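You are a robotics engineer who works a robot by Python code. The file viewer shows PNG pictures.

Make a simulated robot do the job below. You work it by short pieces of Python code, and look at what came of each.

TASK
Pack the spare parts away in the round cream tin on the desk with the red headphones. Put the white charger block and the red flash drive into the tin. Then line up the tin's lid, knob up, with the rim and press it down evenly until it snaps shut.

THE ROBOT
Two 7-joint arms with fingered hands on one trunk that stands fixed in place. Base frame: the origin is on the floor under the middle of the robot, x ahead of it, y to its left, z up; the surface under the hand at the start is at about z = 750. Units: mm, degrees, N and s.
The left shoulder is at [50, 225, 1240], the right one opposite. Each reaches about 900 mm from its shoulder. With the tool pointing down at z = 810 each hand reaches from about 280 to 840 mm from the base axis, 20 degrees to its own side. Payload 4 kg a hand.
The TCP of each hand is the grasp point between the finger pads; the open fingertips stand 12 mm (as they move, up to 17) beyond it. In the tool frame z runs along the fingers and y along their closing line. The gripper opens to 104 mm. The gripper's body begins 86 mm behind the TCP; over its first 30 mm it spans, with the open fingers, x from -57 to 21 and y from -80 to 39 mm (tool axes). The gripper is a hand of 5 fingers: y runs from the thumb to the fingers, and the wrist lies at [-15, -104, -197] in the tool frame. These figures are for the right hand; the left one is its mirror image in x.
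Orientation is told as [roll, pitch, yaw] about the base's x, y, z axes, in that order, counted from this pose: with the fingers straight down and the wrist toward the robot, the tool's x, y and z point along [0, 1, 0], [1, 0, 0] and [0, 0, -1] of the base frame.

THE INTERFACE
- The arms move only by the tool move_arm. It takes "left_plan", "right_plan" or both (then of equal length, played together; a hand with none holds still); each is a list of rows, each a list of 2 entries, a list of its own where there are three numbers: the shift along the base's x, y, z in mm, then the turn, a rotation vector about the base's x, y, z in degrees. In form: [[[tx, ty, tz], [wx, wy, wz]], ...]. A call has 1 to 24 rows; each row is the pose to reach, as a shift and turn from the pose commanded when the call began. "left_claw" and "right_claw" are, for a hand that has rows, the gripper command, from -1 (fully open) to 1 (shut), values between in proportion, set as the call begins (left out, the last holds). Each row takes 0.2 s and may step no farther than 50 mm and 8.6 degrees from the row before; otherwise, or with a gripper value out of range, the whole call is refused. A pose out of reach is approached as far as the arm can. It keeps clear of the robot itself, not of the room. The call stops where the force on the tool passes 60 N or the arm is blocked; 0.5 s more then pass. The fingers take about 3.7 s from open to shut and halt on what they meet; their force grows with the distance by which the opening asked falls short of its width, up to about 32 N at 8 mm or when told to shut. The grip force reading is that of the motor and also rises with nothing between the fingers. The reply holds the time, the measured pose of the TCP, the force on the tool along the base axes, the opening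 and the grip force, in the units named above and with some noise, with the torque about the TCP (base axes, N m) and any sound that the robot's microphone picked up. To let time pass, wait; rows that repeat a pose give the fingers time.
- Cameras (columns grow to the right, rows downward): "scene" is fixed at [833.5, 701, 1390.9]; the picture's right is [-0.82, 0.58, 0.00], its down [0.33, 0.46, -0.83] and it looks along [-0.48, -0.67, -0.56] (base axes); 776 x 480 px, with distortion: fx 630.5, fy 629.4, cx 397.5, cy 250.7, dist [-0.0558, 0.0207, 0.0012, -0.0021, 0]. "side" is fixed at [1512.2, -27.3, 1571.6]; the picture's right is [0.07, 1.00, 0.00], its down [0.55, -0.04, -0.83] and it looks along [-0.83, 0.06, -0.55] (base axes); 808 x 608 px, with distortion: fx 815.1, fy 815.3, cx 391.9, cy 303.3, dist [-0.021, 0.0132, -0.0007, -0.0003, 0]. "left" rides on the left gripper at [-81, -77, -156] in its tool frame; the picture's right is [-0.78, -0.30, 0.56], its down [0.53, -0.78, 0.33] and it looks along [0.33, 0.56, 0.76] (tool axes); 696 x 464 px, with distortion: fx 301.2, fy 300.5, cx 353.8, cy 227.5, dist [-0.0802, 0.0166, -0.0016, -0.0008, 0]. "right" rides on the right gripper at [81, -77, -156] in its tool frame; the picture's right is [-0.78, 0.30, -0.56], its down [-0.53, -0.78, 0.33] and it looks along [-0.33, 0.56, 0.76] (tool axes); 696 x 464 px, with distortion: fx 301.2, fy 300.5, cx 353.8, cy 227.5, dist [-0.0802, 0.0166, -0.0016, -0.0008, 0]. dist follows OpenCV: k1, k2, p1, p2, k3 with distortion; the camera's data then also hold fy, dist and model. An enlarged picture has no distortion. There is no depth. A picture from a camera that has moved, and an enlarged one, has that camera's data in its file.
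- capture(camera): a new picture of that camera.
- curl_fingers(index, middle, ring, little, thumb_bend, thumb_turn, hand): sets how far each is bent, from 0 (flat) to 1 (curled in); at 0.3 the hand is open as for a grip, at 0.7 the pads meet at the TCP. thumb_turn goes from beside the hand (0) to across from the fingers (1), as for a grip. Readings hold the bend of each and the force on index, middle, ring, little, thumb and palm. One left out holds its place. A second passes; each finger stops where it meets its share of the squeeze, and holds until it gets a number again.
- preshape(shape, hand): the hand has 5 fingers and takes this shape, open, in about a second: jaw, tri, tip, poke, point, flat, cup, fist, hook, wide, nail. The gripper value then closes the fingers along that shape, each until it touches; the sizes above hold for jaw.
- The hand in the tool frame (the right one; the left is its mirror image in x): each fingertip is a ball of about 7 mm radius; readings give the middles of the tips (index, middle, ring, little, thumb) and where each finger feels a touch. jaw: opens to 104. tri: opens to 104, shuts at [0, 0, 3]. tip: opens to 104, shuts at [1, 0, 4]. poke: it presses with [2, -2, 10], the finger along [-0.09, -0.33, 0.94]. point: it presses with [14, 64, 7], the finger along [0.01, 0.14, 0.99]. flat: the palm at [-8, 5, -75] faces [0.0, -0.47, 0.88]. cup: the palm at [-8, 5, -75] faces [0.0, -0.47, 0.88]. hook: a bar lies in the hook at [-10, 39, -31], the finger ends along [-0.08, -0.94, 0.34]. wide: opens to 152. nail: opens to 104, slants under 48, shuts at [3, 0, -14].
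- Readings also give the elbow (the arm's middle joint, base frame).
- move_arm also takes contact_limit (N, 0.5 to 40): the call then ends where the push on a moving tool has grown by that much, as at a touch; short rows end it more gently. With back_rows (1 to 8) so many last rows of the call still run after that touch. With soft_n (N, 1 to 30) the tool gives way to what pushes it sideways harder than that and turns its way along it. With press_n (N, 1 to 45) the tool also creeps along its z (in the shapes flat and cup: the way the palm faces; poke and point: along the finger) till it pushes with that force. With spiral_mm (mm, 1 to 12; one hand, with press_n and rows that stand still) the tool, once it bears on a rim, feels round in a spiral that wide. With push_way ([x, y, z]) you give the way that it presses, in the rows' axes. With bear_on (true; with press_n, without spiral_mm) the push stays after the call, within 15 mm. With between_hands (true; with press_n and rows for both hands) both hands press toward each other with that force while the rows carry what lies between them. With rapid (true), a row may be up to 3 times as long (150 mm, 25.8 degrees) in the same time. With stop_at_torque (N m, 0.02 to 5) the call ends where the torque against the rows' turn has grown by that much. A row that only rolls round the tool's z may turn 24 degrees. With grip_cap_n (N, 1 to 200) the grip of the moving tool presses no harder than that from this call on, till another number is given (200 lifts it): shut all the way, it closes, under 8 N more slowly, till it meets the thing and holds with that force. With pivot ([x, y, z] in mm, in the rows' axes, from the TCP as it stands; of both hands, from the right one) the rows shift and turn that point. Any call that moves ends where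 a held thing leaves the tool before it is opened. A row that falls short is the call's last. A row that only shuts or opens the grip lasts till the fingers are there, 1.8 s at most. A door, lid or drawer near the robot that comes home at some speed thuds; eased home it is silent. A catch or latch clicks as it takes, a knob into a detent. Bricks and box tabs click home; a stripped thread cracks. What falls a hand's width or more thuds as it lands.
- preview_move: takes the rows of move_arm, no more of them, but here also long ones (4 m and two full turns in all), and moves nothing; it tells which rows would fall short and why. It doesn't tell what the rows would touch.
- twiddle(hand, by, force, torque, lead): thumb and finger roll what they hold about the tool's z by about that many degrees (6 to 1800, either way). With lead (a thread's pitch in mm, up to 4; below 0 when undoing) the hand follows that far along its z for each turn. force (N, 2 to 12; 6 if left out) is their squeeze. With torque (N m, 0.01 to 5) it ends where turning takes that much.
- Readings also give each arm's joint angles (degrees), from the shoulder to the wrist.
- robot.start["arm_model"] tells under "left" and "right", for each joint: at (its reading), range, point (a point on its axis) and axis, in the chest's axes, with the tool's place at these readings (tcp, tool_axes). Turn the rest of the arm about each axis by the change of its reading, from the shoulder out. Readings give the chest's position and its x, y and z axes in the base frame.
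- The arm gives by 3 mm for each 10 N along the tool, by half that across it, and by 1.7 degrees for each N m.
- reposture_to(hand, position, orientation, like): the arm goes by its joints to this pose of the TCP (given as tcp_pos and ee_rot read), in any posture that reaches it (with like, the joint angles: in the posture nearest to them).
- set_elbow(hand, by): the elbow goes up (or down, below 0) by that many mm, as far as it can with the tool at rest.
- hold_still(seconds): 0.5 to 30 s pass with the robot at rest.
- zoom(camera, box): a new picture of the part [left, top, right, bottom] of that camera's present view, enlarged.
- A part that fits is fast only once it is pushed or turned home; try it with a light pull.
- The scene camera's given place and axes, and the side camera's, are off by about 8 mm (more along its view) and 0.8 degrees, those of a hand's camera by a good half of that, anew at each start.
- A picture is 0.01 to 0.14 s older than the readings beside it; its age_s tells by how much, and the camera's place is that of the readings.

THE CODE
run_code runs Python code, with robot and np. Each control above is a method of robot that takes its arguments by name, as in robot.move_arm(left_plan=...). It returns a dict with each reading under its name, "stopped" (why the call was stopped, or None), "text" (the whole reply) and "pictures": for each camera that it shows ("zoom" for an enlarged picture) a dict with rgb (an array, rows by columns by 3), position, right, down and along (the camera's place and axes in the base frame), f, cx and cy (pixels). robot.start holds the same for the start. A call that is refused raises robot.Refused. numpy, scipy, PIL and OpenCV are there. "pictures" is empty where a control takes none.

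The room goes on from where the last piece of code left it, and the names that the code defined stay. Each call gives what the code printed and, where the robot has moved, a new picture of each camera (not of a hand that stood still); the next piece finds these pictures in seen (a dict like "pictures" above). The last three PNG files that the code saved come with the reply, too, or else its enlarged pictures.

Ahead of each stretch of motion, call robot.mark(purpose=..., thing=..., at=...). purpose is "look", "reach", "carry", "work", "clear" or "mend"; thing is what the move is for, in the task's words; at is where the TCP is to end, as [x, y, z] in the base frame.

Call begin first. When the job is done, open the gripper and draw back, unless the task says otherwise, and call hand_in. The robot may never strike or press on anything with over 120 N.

Request:
begin()

```text
The code runs in /workdir/runs/start0.
clock: 0.0
left_tcp_pos: [559.0, 346.5, 1103.7]
left_ee_rot: [0.0, 0.0, 8.0]
left_contact_force: [0.1, -0.6, -0.3]
left_torque: [0.03, -0.04, -0.01]
left_opening: 103.7
left_gripper_force: 0.0
left_shape: jaw
left_bend: [0.3, 0.3, 0.3, 0.3, 0.3, 0.97]
left_finger forces: [0.1, 0.0, 0.0, 0.0, 0.0, 0.0]
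left_fingertips: [[-6.7, 59.1, 2.7], [10.1, 59.5, 4.5], [27.8, 60.1, -1.0], [43.8, 57.3, -18.5], [0.1, -59.3, 2.4]]
left_joint angles: [55.7, 58.5, -34.7, 109.5, 54.1, -91.9, 40.8]
left_elbow: [220.2, 517.9, 1141.1]
right_tcp_pos: [612.9, -175.7, 1063.6]
right_ee_rot: [0.0, 0.0, 8.0]
right_contact_force: [-0.3, -0.8, -0.4]
right_torque: [0.02, 0.01, 0.01]
right_opening: 103.5
right_gripper_force: 0.0
right_shape: jaw
right_bend: [0.3, 0.3, 0.3, 0.3, 0.3, 0.97]
right_finger forces: [0.1, 0.0, 0.0, 0.1, 0.1, 0.1]
right_fingertips: [[6.3, 58.1, 2.7], [-11.0, 58.6, 3.7], [-27.5, 58.8, 0.1], [-43.0, 58.0, -18.7], [-0.3, -59.2, 2.3]]
right_joint angles: [58.0, 33.8, -40.8, 101.5, 42.9, -92.2, 34.0]
right_elbow: [310.1, -405.7, 1094.8]
chest position: [-0.3, 0.4, 1239.3]
chest axes: [[1.0, 0.0, 0.0], [0.0, 1.0, 0.0], [0.0, 0.0, 1.0]]
at 0 s; pictures: scene, right, left, side
```

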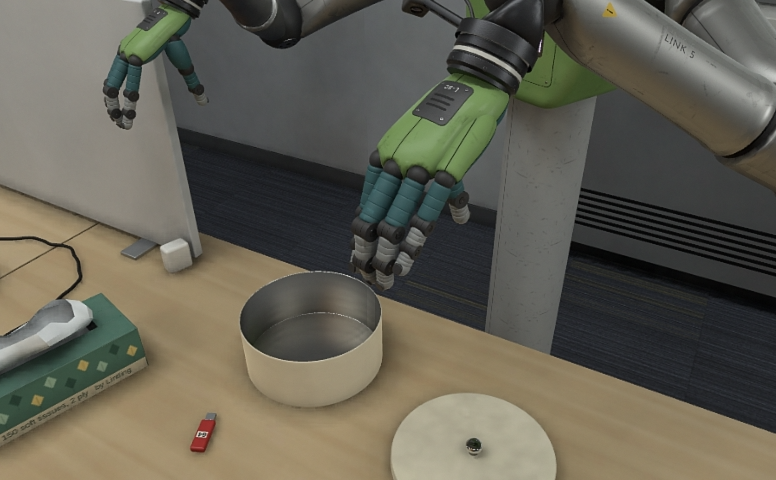

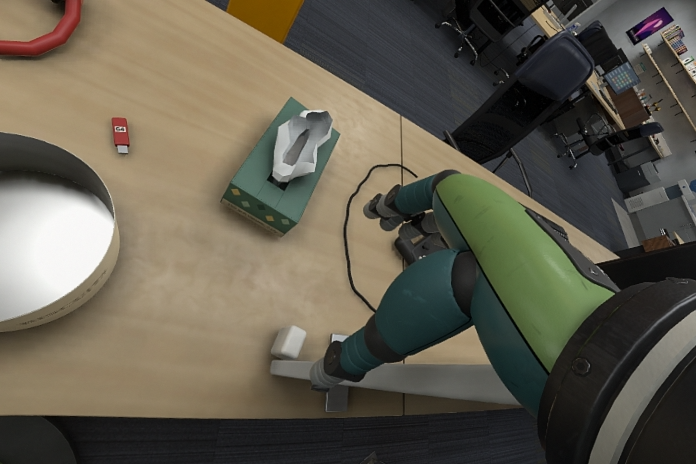

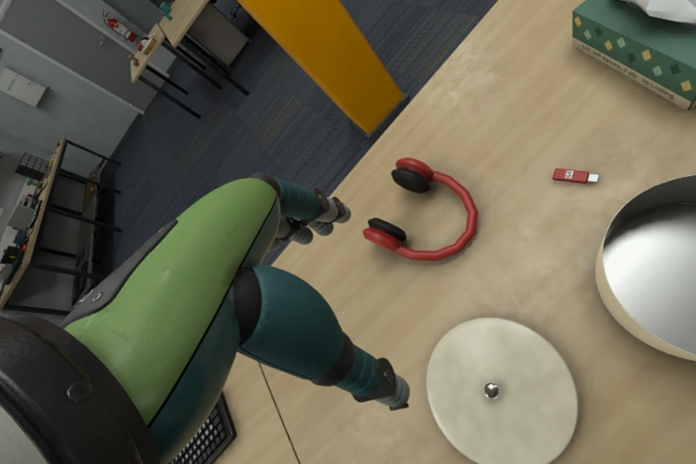

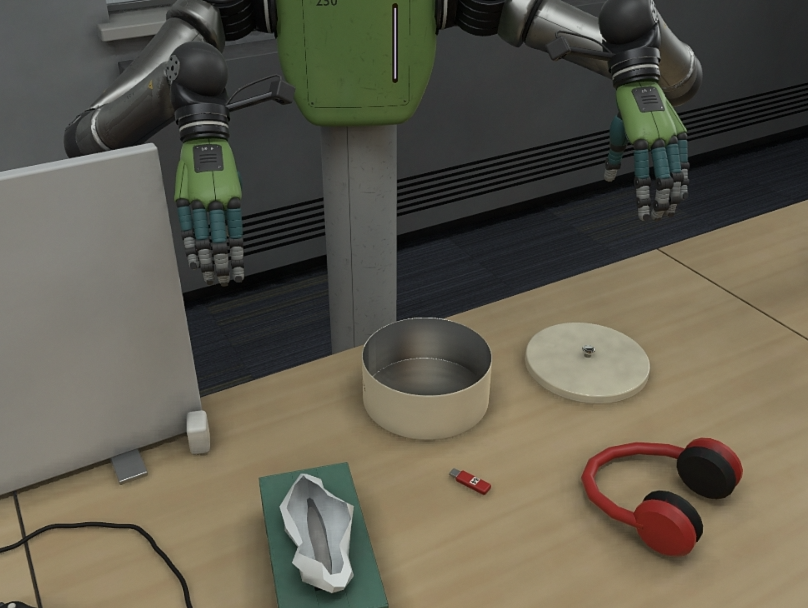

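```python
from PIL import Image
import cv2
S=robot.start
print(S.keys())
for k,p in S['pictures'].items():
    print(k,{a:(np.round(b,4).tolist() if a not in('rgb','model') else None) for a,b in p.items() if a!='rgb' and not isinstance(b,str)})
print(S['arm_model'])
Z={}
def zm(name,cam,box):
    r=robot.zoom(camera=cam,box=box)
    p=r['pictures']['zoom']; Z[name]=p
    Image.fromarray(p['rgb']).save(name+'.png')
    print(name,p['rgb'].shape,{a:b for a,b in p.items() if a!='rgb'})
    return p
zm('ch_side','side',[130,380,260,490])
zm('ch_scene','scene',[115,205,225,295])
zm('ch_right','right',[240,300,360,400])
```

```text
dict_keys(['stopped', 'text', 'clock', 'left_tcp_pos', 'left_ee_rot', 'left_contact_force', 'left_torque', 'left_opening', 'left_gripper_force', 'left_shape', 'left_bend', 'left_finger forces', 'left_fingertips', 'left_joint angles', 'left_elbow', 'right_tcp_pos', 'right_ee_rot', 'right_contact_force', 'right_torque', 'right_opening', 'right_gripper_force', 'right_shape', 'right_bend', 'right_finger forces', 'right_fingertips', 'right_joint angles', 'right_elbow', 'chest position', 'chest axes', 'pictures', 'arm_model'])
scene {'position': [833.5, 701.0, 1390.9], 'right': [-0.8156, 0.5786, 0.0], 'down': [0.3263, 0.46, -0.8258], 'along': [-0.4778, -0.6735, -0.564], 'f': 630.5, 'cx': 397.5, 'cy': 250.7, 'fy': 629.4, 'dist': [-0.0558, 0.0207, 0.0012, -0.0021, 0.0], 'age_s': 0.033}
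right {'position': [523.6, -105.8, 1221.2], 'right': [0.4013, -0.7286, 0.555], 'down': [-0.6962, -0.6363, -0.3321], 'along': [0.5952, -0.2532, -0.7627], 'f': 301.2, 'cx': 353.8, 'cy': 227.5, 'fy': 300.5, 'dist': [-0.0802, 0.0166, -0.0016, -0.0008, 0.0], 'age_s': 0.025}
left {'position': [495.3, 253.6, 1258.7], 'right': [-0.1838, -0.8093, -0.5579], 'down': [-0.8438, 0.4211, -0.3329], 'along': [0.5042, 0.4096, -0.7602], 'f': 301.2, 'cx': 353.8, 'cy': 227.5, 'fy': 300.5, 'dist': [-0.0802, 0.0166, -0.0016, -0.0008, 0.0], 'age_s': 0.032}
side {'position': [1512.2, -27.3, 1571.6], 'right': [0.0675, 0.9977, 0.0], 'down': [0.5531, -0.0374, -0.8323], 'along': [-0.8304, 0.0562, -0.5544], 'f': 815.1, 'cx': 391.9, 'cy': 303.3, 'fy': 815.3, 'dist': [-0.021, 0.0132, -0.0007, -0.0003, 0.0], 'age_s': 0.024}
{'left': {'at': [55.74, 58.54, -34.68, 109.52, 54.08, -91.86, 40.8], 'range': [[-66.0, 170.0], [-23.0, 147.0], [-147.0, 147.0], [2.0, 144.0], [-164.0, 164.0], [-115.0, 115.0], [-172.0, 172.0]], 'point': [[50.0, 155.0, 0.0], [50.0, 225.0, 0.0], [95.3, 314.6, -30.9], [218.3, 517.6, -94.7], [303.0, 472.0, -46.7], [453.3, 345.2, 61.3], [486.1, 349.9, 17.4]], 'axis': [[0.0, -1.0, 0.0], [0.5629, 0.0, 0.8265], [-0.4314, -0.853, 0.2938], [0.2594, -0.4292, -0.8651], [-0.6702, 0.565, -0.4813], [-0.4109, -0.8225, -0.3933], [-0.5959, -0.0842, 0.7986]], 'slides': [False, False, False, False, False, False, False], 'tcp': [558.9, 345.0, -136.0], 'tool_axes': [[-0.1398, 0.9902, 0.0], [0.9902, 0.1398, 0.0], [0.0, 0.0, -1.0]]}, 'right': {'at': [57.95, 33.81, -40.75, 101.51, 42.9, -92.17, 34.05], 'range': [[-66.0, 170.0], [-23.0, 147.0], [-147.0, 147.0], [2.0, 144.0], [-164.0, 164.0], [-115.0, 115.0], [-172.0, 172.0]], 'point': [[50.0, -155.0, 0.0], [50.0, -225.0, 0.0], [124.0, -283.4, -46.3], [310.7,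 -408.9, -145.3], [385.9, -349.8, -96.4], [510.5, -205.6, 22.2], [543.2, -201.0, -21.8]], 'axis': [[0.0, -1.0, 0.0], [-0.5306, 0.0, -0.8476], [0.7042, -0.5565, -0.4409], [-0.0109, -0.6294, 0.777], [0.555, 0.6426, 0.5283], [0.5582, -0.7586, 0.3362], [0.5953, 0.0839, -0.7991]], 'slides': [False, False, False, False, False, False, False], 'tcp': [611.7, -176.2, -175.2], 'tool_axes': [[-0.139, 0.9903, 0.0005], [0.9903, 0.139, -0.0008], [-0.0008, 0.0004, -1.0]]}}
ch_side (609, 808, 3) {'position': array([1512.2,  -27.3, 1571.6]), 'right': array([0.0675, 0.9977, 0.    ]), 'down': array([ 0.5531, -0.0374, -0.8323]), 'along': array([-0.8304,  0.0562, -0.5544]), 'f': 4493.1, 'cx': 1491.6, 'cy': -423.3, 'age_s': 0.024}
ch_scene (481, 776, 3) {'position': array([ 833.5,  701. , 1390.9]), 'right': array([-0.8156,  0.5786,  0.    ]), 'down': array([ 0.3263,  0.46  , -0.8258]), 'along': array([-0.4778, -0.6735, -0.564 ]), 'f': 3334.6, 'cx': 1598.4, 'cy': 245.0, 'age_s': 0.033}
ch_right (460, 696, 3) {'position': array([ 523.6, -105.8, 1221.2]), 'right': array([ 0.4013, -0.7286,  0.555 ]), 'down': array([-0.6962, -0.6363, -0.3321]), 'along': array([ 0.5952, -0.2532, -0.7627]), 'f': 1296.1, 'cx': 588.1, 'cy': -314.8, 'age_s': 0.025}
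at 0 s; pictures: ch_side.png, ch_scene.png, ch_right.png
```

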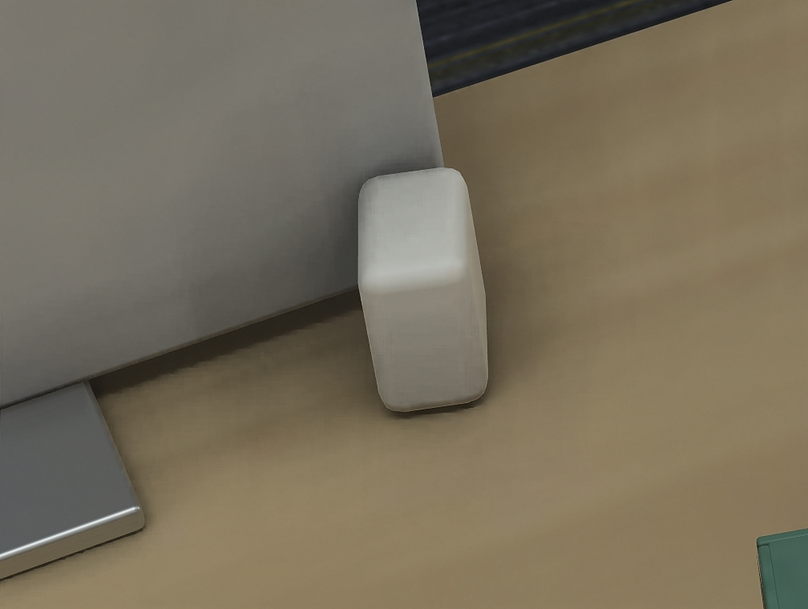

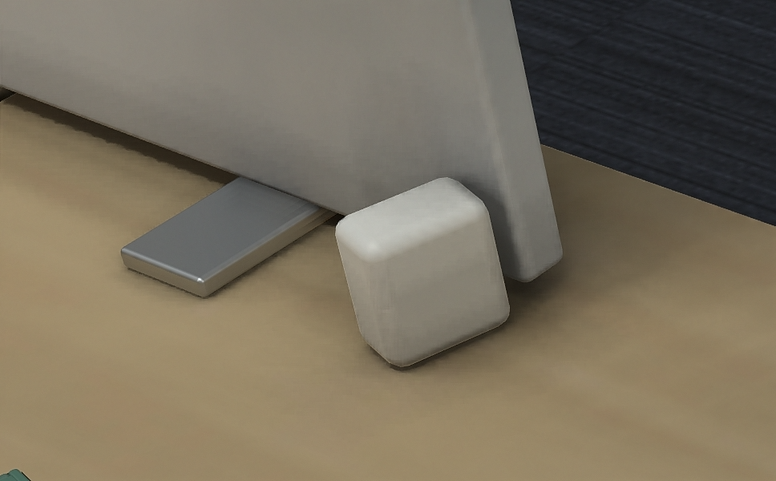

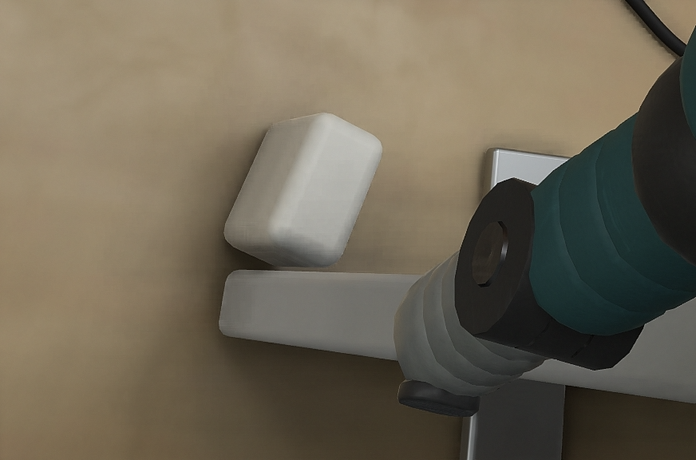

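```python
zm('tin_side','side',[345,305,515,450])
zm('lid_side','side',[515,305,665,415])
zm('lid_scene','scene',[380,380,570,480])
```

```text
tin_side (609, 808, 3) {'position': array([1512.2,  -27.3, 1571.6]), 'right': array([0.0675, 0.9977, 0.    ]), 'down': array([ 0.5531, -0.0374, -0.8323]), 'along': array([-0.8304,  0.0562, -0.5544]), 'f': 3418.2, 'cx': 243.8, 'cy': -7.1, 'age_s': 0.024}
lid_side (609, 808, 3) {'position': array([1512.2,  -27.3, 1571.6]), 'right': array([0.0675, 0.9977, 0.    ]), 'down': array([ 0.5531, -0.0374, -0.8323]), 'along': array([-0.8304,  0.0562, -0.5544]), 'f': 4367.8, 'cx': -660.0, 'cy': -0.6, 'age_s': 0.024}
lid_scene (481, 776, 3) {'position': array([ 833.5,  701. , 1390.9]), 'right': array([-0.8156,  0.5786,  0.    ]), 'down': array([ 0.3263,  0.46  , -0.8258]), 'along': array([-0.4778, -0.6735, -0.564 ]), 'f': 2545.1, 'cx': 70.4, 'cy': -490.0, 'age_s': 0.033}
at 0 s; pictures: tin_side.png, lid_side.png, lid_scene.png
```

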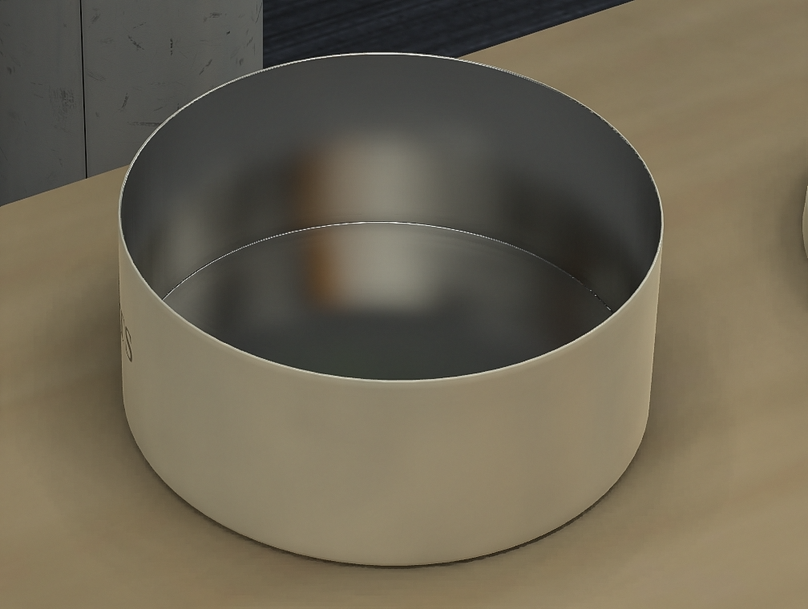

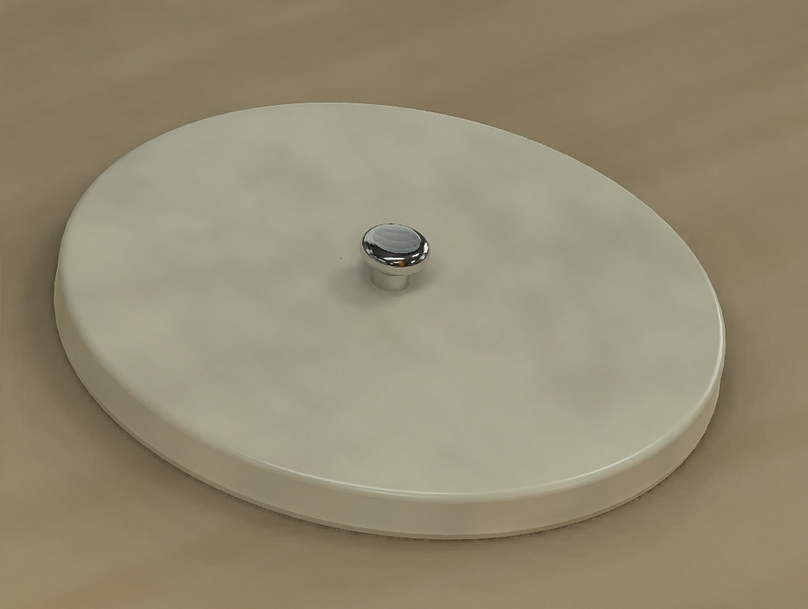

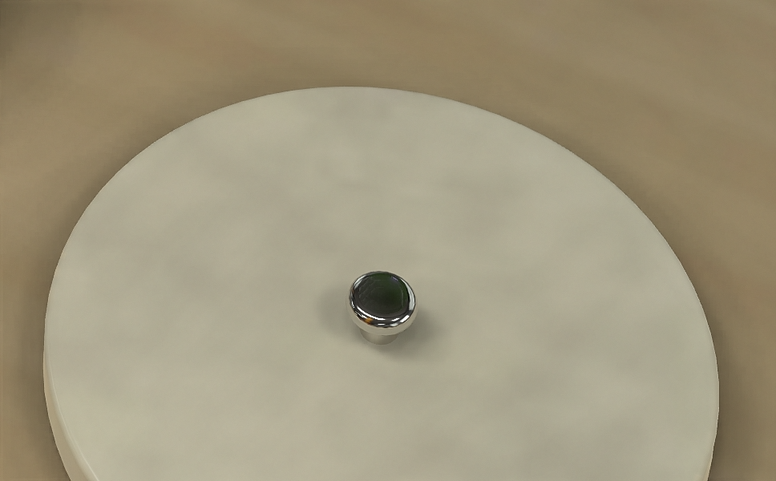

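```python
zm('knob_side','side',[563,330,613,370])
zm('knob_scene','scene',[448,425,500,465])
zm('lid_left','left',[410,305,595,464])
```

```text
knob_side (609, 808, 3) {'position': array([1512.2,  -27.3, 1571.6]), 'right': array([0.0675, 0.9977, 0.    ]), 'down': array([ 0.5531, -0.0374, -0.8323]), 'along': array([-0.8304,  0.0562, -0.5544]), 'f': 12383.9, 'cx': -2579.9, 'cy': -406.3, 'age_s': 0.024}
knob_scene (481, 776, 3) {'position': array([ 833.5,  701. , 1390.9]), 'right': array([-0.8156,  0.5786,  0.    ]), 'down': array([ 0.3263,  0.46  , -0.8258]), 'along': array([-0.4778, -0.6735, -0.564 ]), 'f': 7405.4, 'cx': -518.4, 'cy': -2058.9, 'age_s': 0.033}
lid_left (460, 696, 3) {'position': array([ 495.3,  253.6, 1258.7]), 'right': array([-0.1838, -0.8093, -0.5579]), 'down': array([-0.8438,  0.4211, -0.3329]), 'along': array([ 0.5042,  0.4096, -0.7602]), 'f': 760.0, 'cx': -57.7, 'cy': -198.0, 'age_s': 0.032}
at 0 s; pictures: knob_side.png, knob_scene.png, lid_left.png
```

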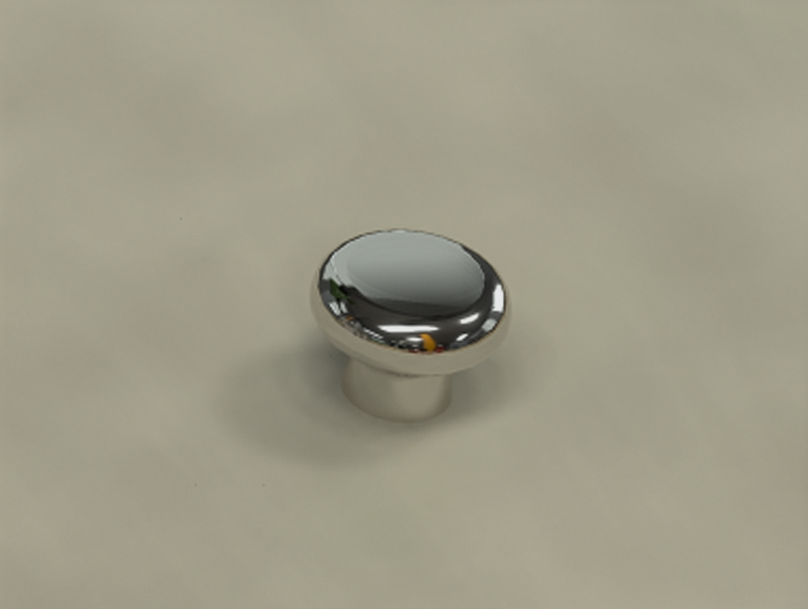

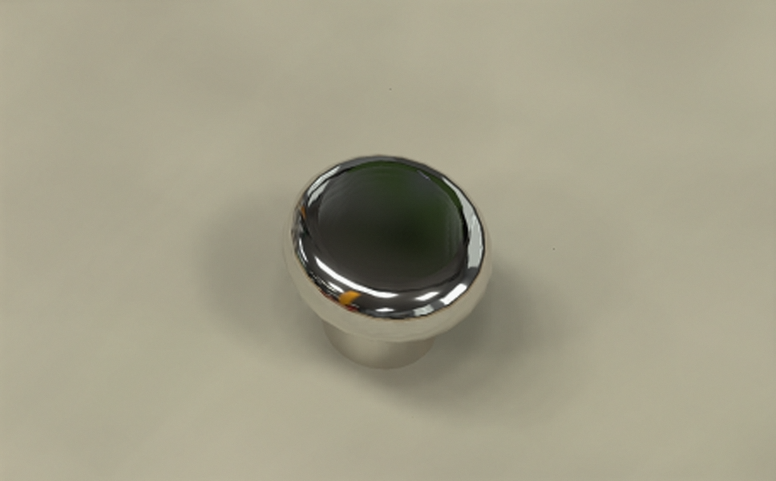

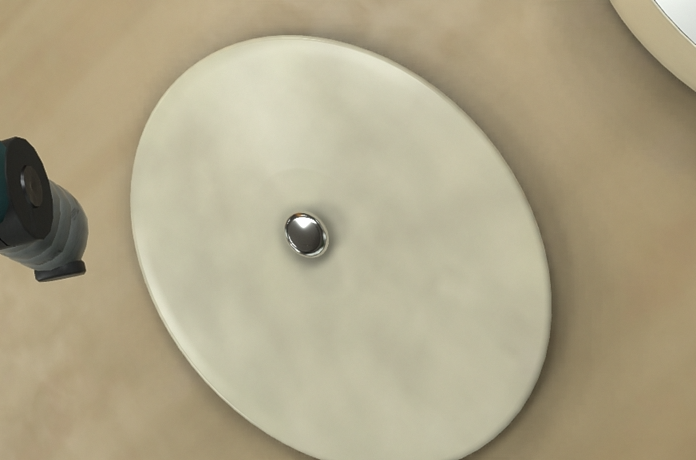

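```python
zm('fd_side','side',[430,450,510,510])
zm('fd_scene','scene',[160,400,250,465])
zm('fd_right','right',[85,105,160,165])
```

```text
fd_side (609, 808, 3) {'position': array([1512.2,  -27.3, 1571.6]), 'right': array([0.0675, 0.9977, 0.    ]), 'down': array([ 0.5531, -0.0374, -0.8323]), 'along': array([-0.8304,  0.0562, -0.5544]), 'f': 8212.5, 'cx': -384.8, 'cy': -1478.9, 'age_s': 0.024}
fd_scene (481, 776, 3) {'position': array([ 833.5,  701. , 1390.9]), 'right': array([-0.8156,  0.5786,  0.    ]), 'down': array([ 0.3263,  0.46  , -0.8258]), 'along': array([-0.4778, -0.6735, -0.564 ]), 'f': 4547.5, 'cx': 1786.4, 'cy': -1083.1, 'age_s': 0.033}
fd_right (460, 696, 3) {'position': array([ 523.6, -105.8, 1221.2]), 'right': array([ 0.4013, -0.7286,  0.555 ]), 'down': array([-0.6962, -0.6363, -0.3321]), 'along': array([ 0.5952, -0.2532, -0.7627]), 'f': 2092.3, 'cx': 2041.8, 'cy': 908.5, 'age_s': 0.025}
at 0 s; pictures: fd_side.png, fd_scene.png, fd_right.png
```

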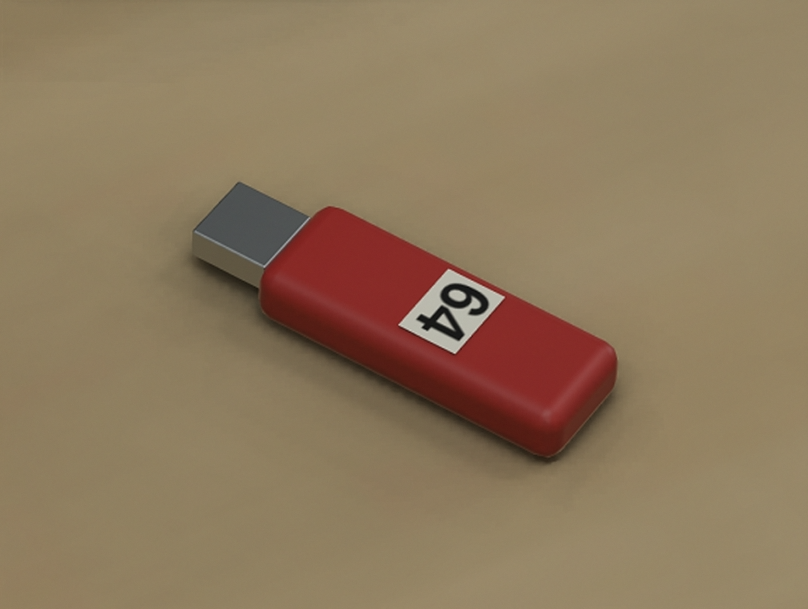

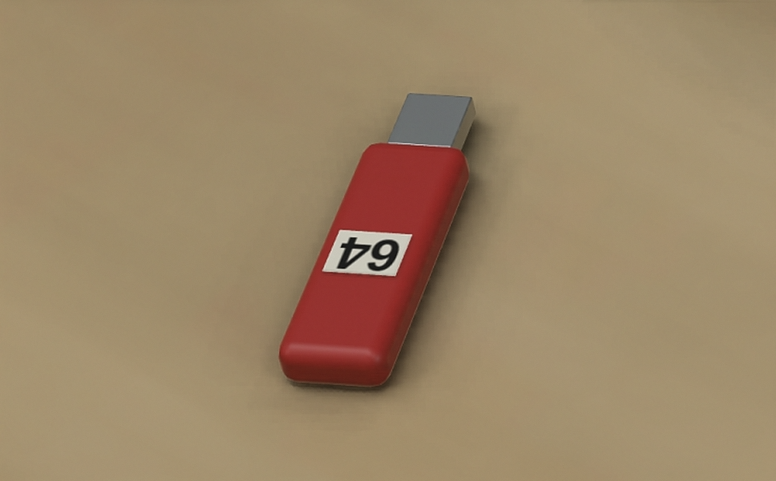

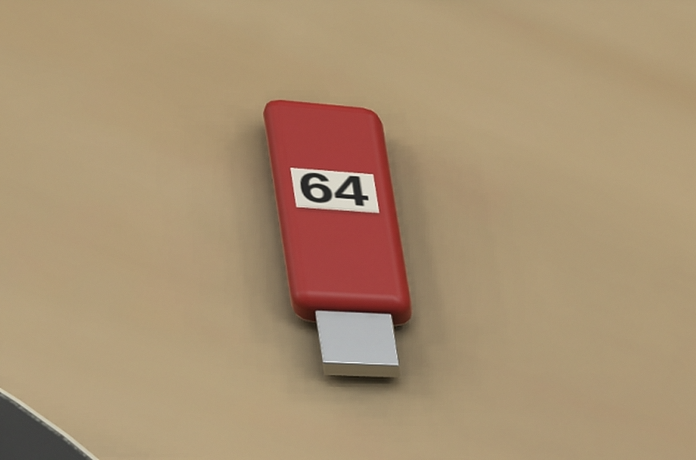

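```python
zm('fd_left','left',[540,150,615,205])
zm('tin_scene','scene',[225,260,400,415])
zm('tin_right','right',[0,115,140,345])
```

```text
fd_left (460, 696, 3) {'position': array([ 495.3,  253.6, 1258.7]), 'right': array([-0.1838, -0.8093, -0.5579]), 'down': array([-0.8438,  0.4211, -0.3329]), 'along': array([ 0.5042,  0.4096, -0.7602]), 'f': 2342.0, 'cx': -1482.1, 'cy': 639.4, 'age_s': 0.032}
tin_scene (481, 776, 3) {'position': array([ 833.5,  701. , 1390.9]), 'right': array([-0.8156,  0.5786,  0.    ]), 'down': array([ 0.3263,  0.46  , -0.8258]), 'along': array([-0.4778, -0.6735, -0.564 ]), 'f': 1942.1, 'cx': 650.9, 'cy': -28.7, 'age_s': 0.033}
tin_right (460, 696, 3) {'position': array([ 523.6, -105.8, 1221.2]), 'right': array([ 0.4013, -0.7286,  0.555 ]), 'down': array([-0.6962, -0.6363, -0.3321]), 'along': array([ 0.5952, -0.2532, -0.7627]), 'f': 547.1, 'cx': 734.9, 'cy': 222.6, 'age_s': 0.025}
at 0 s; pictures: fd_left.png, tin_scene.png, tin_right.png
```

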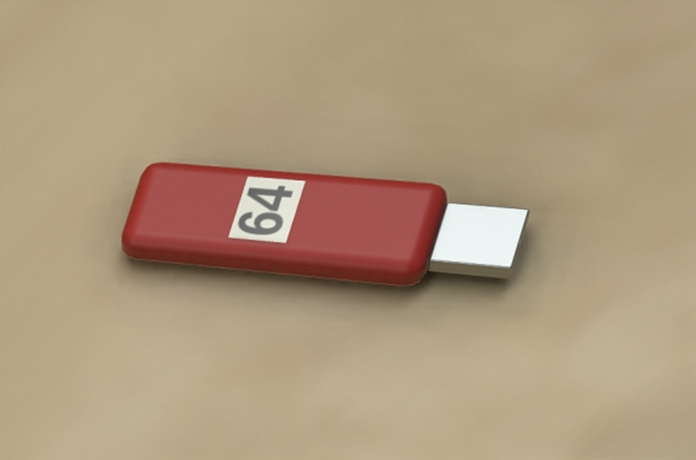

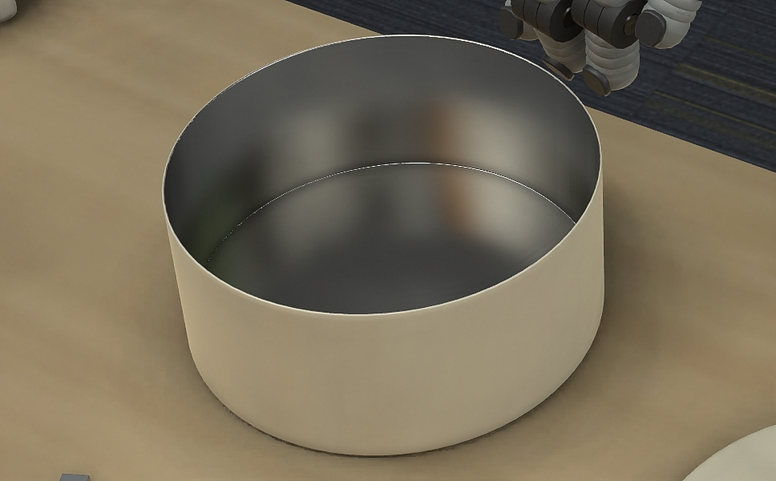

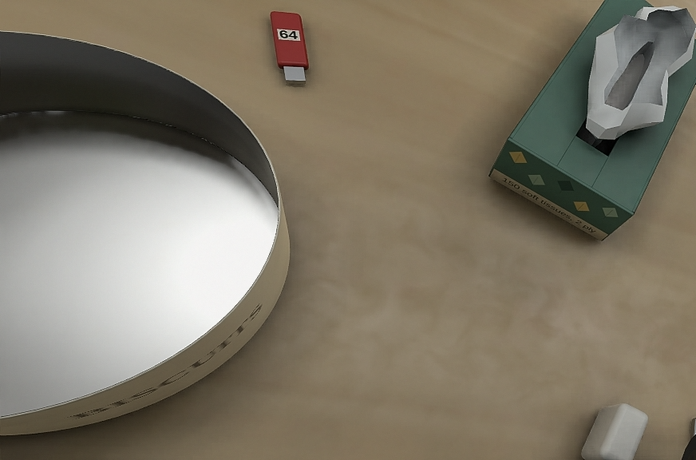

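```python
zm('rh_side','side',[130,30,310,300])
zm('rh_scene','scene',[80,0,240,140])
zm('lh_scene','scene',[330,0,560,300])
```

```text
rh_side (609, 808, 3) {'position': array([1512.2,  -27.3, 1571.6]), 'right': array([0.0675, 0.9977, 0.    ]), 'down': array([ 0.5531, -0.0374, -0.8323]), 'along': array([-0.8304,  0.0562, -0.5544]), 'f': 1834.1, 'cx': 791.5, 'cy': 616.4, 'age_s': 0.024}
rh_scene (481, 776, 3) {'position': array([ 833.5,  701. , 1390.9]), 'right': array([-0.8156,  0.5786,  0.    ]), 'down': array([ 0.3263,  0.46  , -0.8258]), 'along': array([-0.4778, -0.6735, -0.564 ]), 'f': 2093.6, 'cx': 1186.7, 'cy': 851.0, 'age_s': 0.033}
lh_scene (481, 776, 3) {'position': array([ 833.5,  701. , 1390.9]), 'right': array([-0.8156,  0.5786,  0.    ]), 'down': array([ 0.3263,  0.46  , -0.8258]), 'along': array([-0.4778, -0.6735, -0.564 ]), 'f': 996.3, 'cx': 311.1, 'cy': 402.6, 'age_s': 0.033}
at 0 s; pictures: rh_side.png, rh_scene.png, lh_scene.png
```

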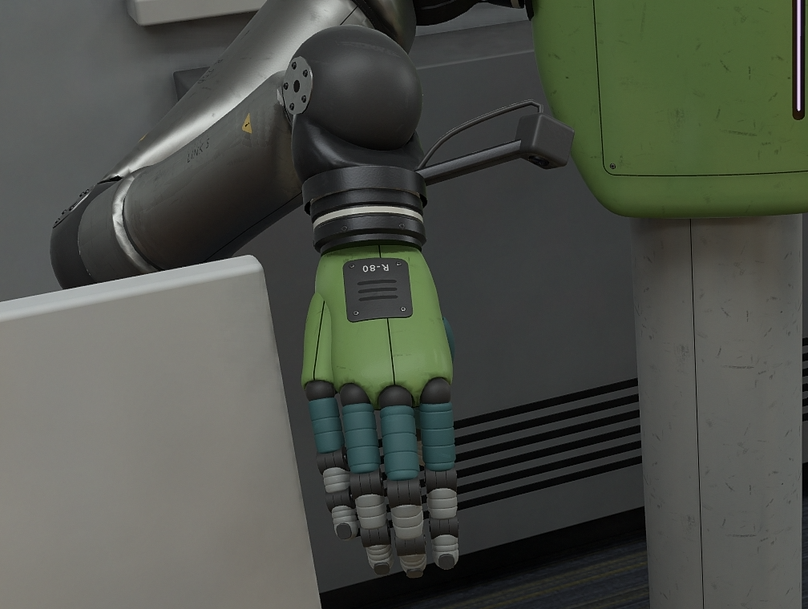

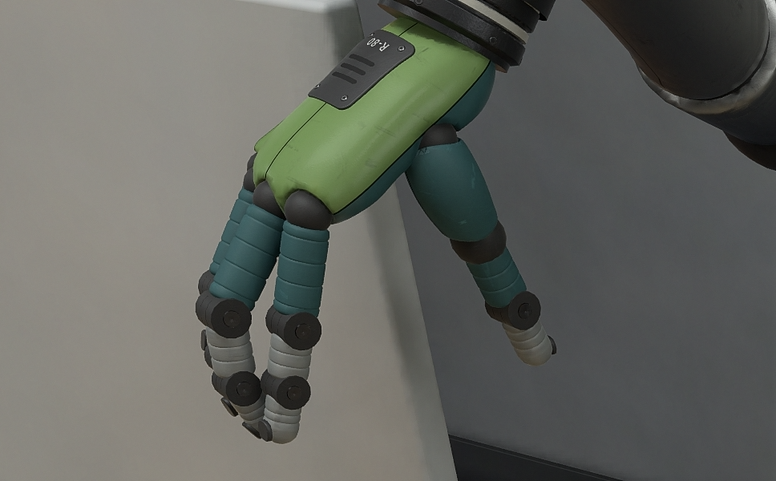

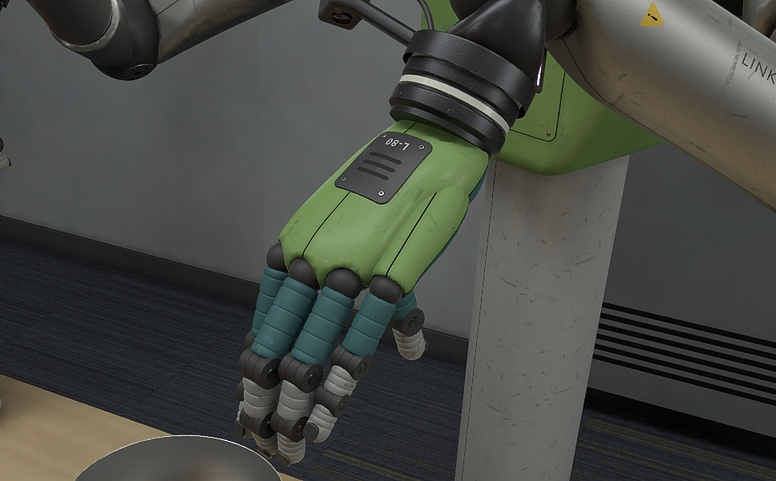

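```python
from scipy.spatial.transform import Rotation as Rot
from scipy.optimize import least_squares
np.set_printoptions(precision=1,suppress=True,linewidth=150)
for k,p in S['pictures'].items(): Z['0_'+k]=p
def camR(p):
    M=np.array([p['right'],p['down'],p['along']]).T
    u,s,vt=np.linalg.svd(M); return u@vt
def norm_xy(p,uv):
    uv=np.atleast_2d(np.array(uv,float))
    K=np.array([[p['f'],0,p['cx']],[0,p.get('fy',p['f']),p['cy']],[0,0,1]])
    d=np.array(p.get('dist',[0,0,0,0,0]),float)
    return cv2.undistortPointsIter(uv.reshape(-1,1,2),K,d,None,None,(3,50,1e-9)).reshape(-1,2) if hasattr(cv2,'undistortPointsIter') else cv2.undistortPoints(uv.reshape(-1,1,2),K,d).reshape(-1,2)
def ray(p,uv):
    xy=norm_xy(p,uv)[0]
    d=camR(p)@np.array([xy[0],xy[1],1]); return np.array(p['position'],float),d/np.linalg.norm(d)
def onz(p,uv,z):
    o,d=ray(p,uv); return o+d*(z-o[2])/d[2]
def tri(obs):
    A=np.zeros((3,3));b=np.zeros(3);rs=[]
    for n,uv in obs:
        o,d=ray(Z[n] if isinstance(n,str) else n,uv); P=np.eye(3)-np.outer(d,d);A+=P;b+=P@o;rs.append((o,P))
    x=np.linalg.solve(A,b)
    return x,np.array([np.linalg.norm(P@(x-o)) for o,P in rs])
PTS={
'lab6top':[('fd_side',(504,294)),('fd_scene',(396,276)),('fd_right',(290,167)),('fd_left',(228,237))],
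'lab4top':[('fd_side',(457,353)),('fd_scene',(322,271)),('fd_right',(374,174)),('fd_left',(247,176))],
'lab4bot':[('fd_side',(399,324)),('fd_scene',(339,230)),('fd_right',(379,213)),('fd_left',(305,180))],
'lab6bot':[('fd_side',(448,268)),('fd_scene',(412,235)),('fd_right',(296,207)),('fd_left',(287,243))],
'plug6':[('fd_side',(239,182)),('fd_scene',(472,97)),('fd_right',(323,362)),('fd_left',(511,266))],
'plug4':[('fd_side',(193,231)),('fd_scene',(408,94)),('fd_right',(398,365)),('fd_left',(528,209))],
'knob':[('knob_side',(408,272)),('knob_scene',(386,224)),('lid_left',(305,234))],
'divtop':[('rh_side',(255,262)),('rh_scene',(340,6))],
'divbot':[('ch_scene',(527,283)),('ch_right',(226,275))],
'foot':[('ch_side',(140,508)),('ch_scene',(204,280)),('ch_right',(494,150))],
'rthumb':[('rh_scene',(535,350)),('ch_right',(425,350))],
'rindex':[('rh_scene',(283,428)),('rh_side',(445,557))],
}
for k,o in PTS.items(): print(k,*tri(o))
print(onz(Z['ch_side'],(435,408),750),onz(Z['ch_scene'],(400,365),750),onz(Z['ch_scene'],(507,320),750))
print(onz(Z['ch_side'],(10,402),758),onz(Z['ch_side'],(355,287),758),onz(Z['0_side'],(0,494),758))
```

```text
lab6top [731.7 141.2 756. ] [4.8 1.4 4.9 4. ]
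lab4top [741.8 132.9 756. ] [5.2 1.4 5.  3.9]
lab4bot [736.  125.9 755.9] [5.2 1.3 4.8 4. ]
lab6bot [725.9 134.3 755.7] [5.  1.2 4.8 4.3]
plug6 [704.9 108.4 753.1] [5.1 1.1 4.5 4.4]
plug4 [713.9 100.9 753. ] [5.1 1.2 4.6 4.3]
knob [474.3 358.7 778.3] [4.2 3.6 4.1]
divtop [ 590.6 -247.3 1191.6] [0.9 0.9]
divbot [ 596.6 -255.4  749.2] [0.5 0.5]
foot [ 683.6 -316.   753.5] [5.2 2.2 6.5]
rthumb [ 555.  -187.6 1053.1] [0. 0.]
rindex [ 671.9 -155.2 1056.6] [0.3 0.3]
[ 649.4 -242.3  750. ] [ 646.8 -232.6  750. ] [ 609.6 -236.9  750. ]
[ 648.2 -349.   758. ] [ 610.7 -267.   758. ] [ 717.4 -498.7  758. ]
at 0 s; pictures: none, as the robot has not moved
```

```python
zm('tb_side','side',[240,440,400,560])
zm('tb_scene','scene',[40,280,180,390])
zm('tb_right','right',[205,85,355,245])
```

```text
tb_side (609, 808, 3) {'position': array([1512.2,  -27.3, 1571.6]), 'right': array([0.1, 1. , 0. ]), 'down': array([ 0.6, -0. , -0.8]), 'along': array([-0.8,  0.1, -0.6]), 'f': 4106.2, 'cx': 767.1, 'cy': -688.4, 'age_s': 0.024}
tb_scene (481, 776, 3) {'position': array([ 833.5,  701. , 1390.9]), 'right': array([-0.8,  0.6,  0. ]), 'down': array([ 0.3,  0.5, -0.8]), 'along': array([-0.5, -0.7, -0.6]), 'f': 2706.0, 'cx': 1634.6, 'cy': -126.2, 'age_s': 0.033}
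tb_right (460, 696, 3) {'position': array([ 523.6, -105.8, 1221.2]), 'right': array([ 0.4, -0.7,  0.6]), 'down': array([-0.7, -0.6, -0.3]), 'along': array([ 0.6, -0.3, -0.8]), 'f': 836.2, 'cx': 559.7, 'cy': 409.7, 'age_s': 0.025}
at 0 s; pictures: tb_side.png, tb_scene.png, tb_right.png
```

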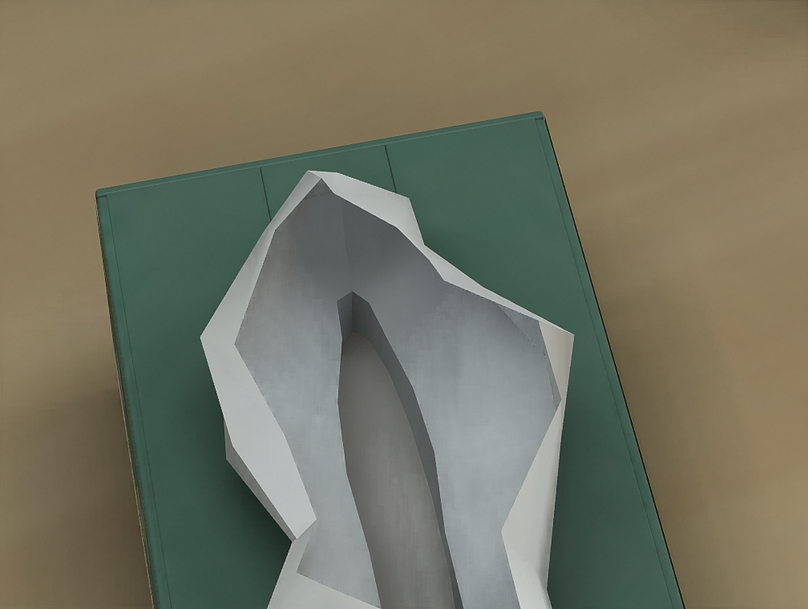

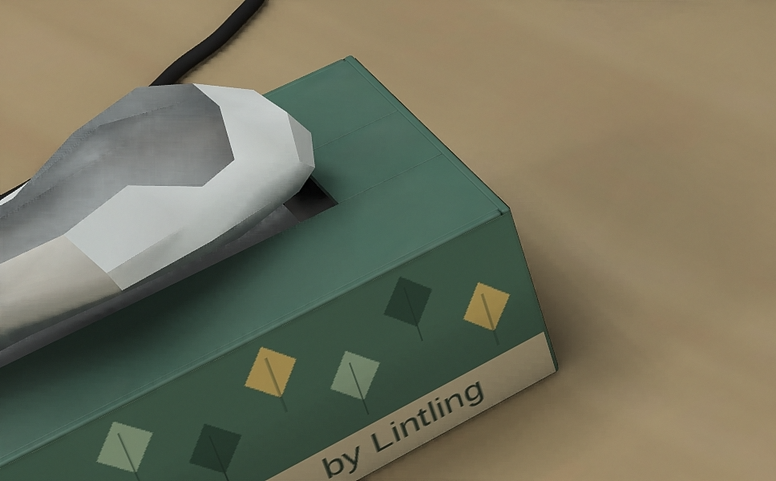

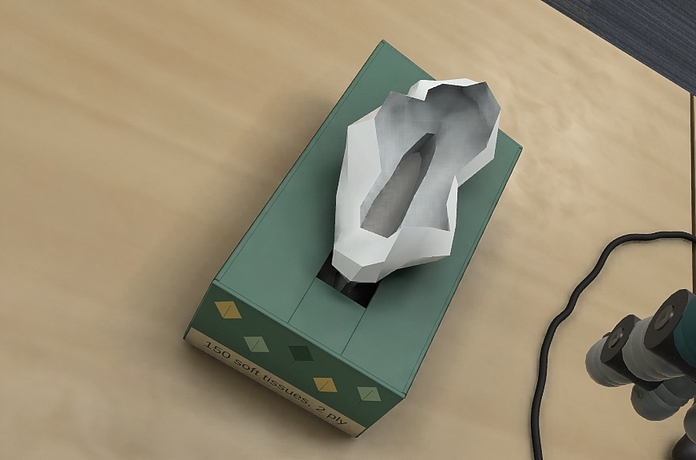

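```python
zm('rf_side','side',[165,215,275,295])
zm('lf_side','side',[590,140,710,230])
zm('rf_scene','scene',[95,55,220,135])
```

```text
rf_side (609, 808, 3) {'position': array([1512.2,  -27.3, 1571.6]), 'right': array([0.1, 1. , 0. ]), 'down': array([ 0.6, -0. , -0.8]), 'along': array([-0.8,  0.1, -0.6]), 'f': 5972.7, 'cx': 1664.9, 'cy': 658.6, 'age_s': 0.024}
lf_side (609, 808, 3) {'position': array([1512.2,  -27.3, 1571.6]), 'right': array([0.1, 1. , 0. ]), 'down': array([ 0.6, -0. , -0.8]), 'along': array([-0.8,  0.1, -0.6]), 'f': 5448.5, 'cx': -1326.3, 'cy': 1096.9, 'age_s': 0.024}
rf_scene (481, 776, 3) {'position': array([ 833.5,  701. , 1390.9]), 'right': array([-0.8,  0.6,  0. ]), 'down': array([ 0.3,  0.5, -0.8]), 'along': array([-0.5, -0.7, -0.6]), 'f': 3663.8, 'cx': 1797.3, 'cy': 1158.4, 'age_s': 0.033}
at 0 s; pictures: rf_side.png, lf_side.png, rf_scene.png
```

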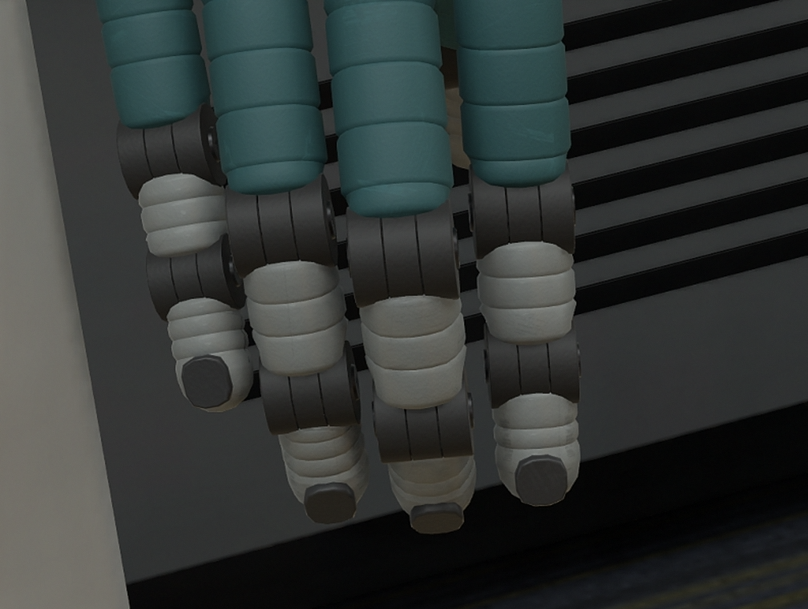

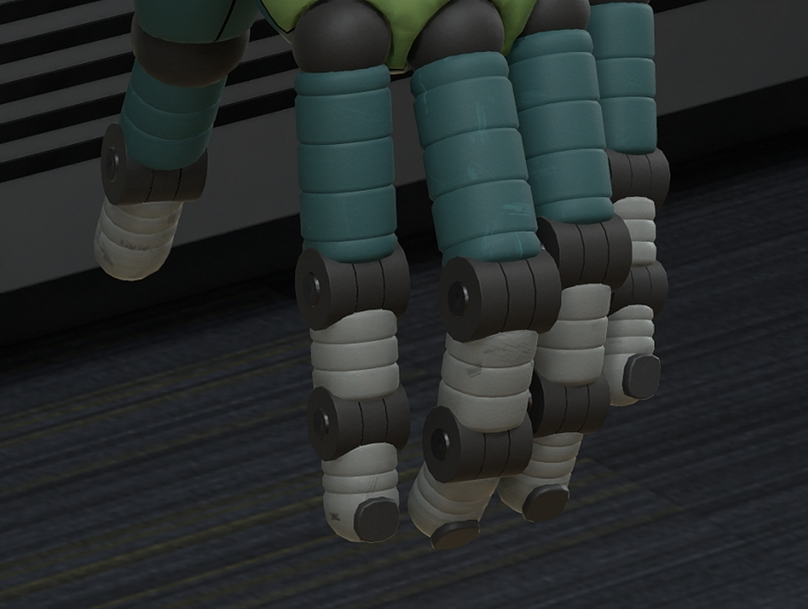

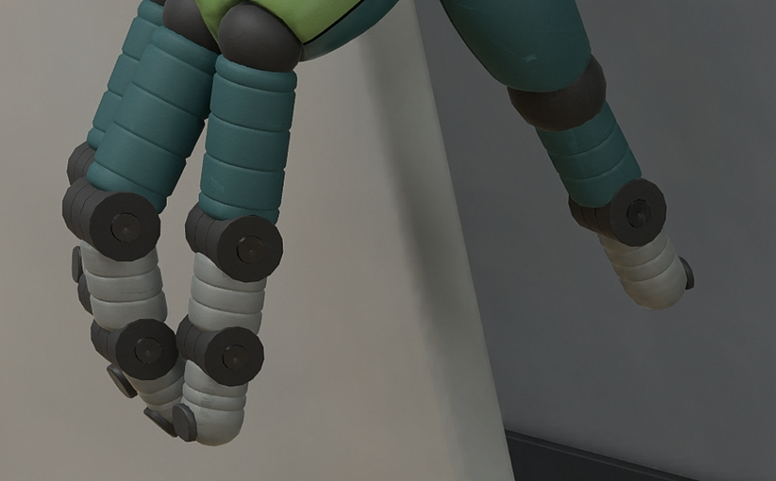

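```python
zm('lf_scene','scene',[335,185,485,300])
zm('tb_left','left',[560,0,696,120])
zm('tin_left','left',[585,165,696,370])
```

```text
lf_scene (481, 776, 3) {'position': array([ 833.5,  701. , 1390.9]), 'right': array([-0.8,  0.6,  0. ]), 'down': array([ 0.3,  0.5, -0.8]), 'along': array([-0.5, -0.7, -0.6]), 'f': 2626.5, 'cx': 335.4, 'cy': 274.8, 'age_s': 0.033}
tb_left (460, 696, 3) {'position': array([ 495.3,  253.6, 1258.7]), 'right': array([-0.2, -0.8, -0.6]), 'down': array([-0.8,  0.4, -0.3]), 'along': array([ 0.5,  0.4, -0.8]), 'f': 999.9, 'cx': -640.1, 'cy': 833.1, 'age_s': 0.032}
tin_left (460, 696, 3) {'position': array([ 495.3,  253.6, 1258.7]), 'right': array([-0.2, -0.8, -0.6]), 'down': array([-0.8,  0.4, -0.3]), 'along': array([ 0.5,  0.4, -0.8]), 'f': 610.9, 'cx': -124.9, 'cy': 137.3, 'age_s': 0.032}
at 0 s; pictures: lf_scene.png, tb_left.png, tin_left.png
```

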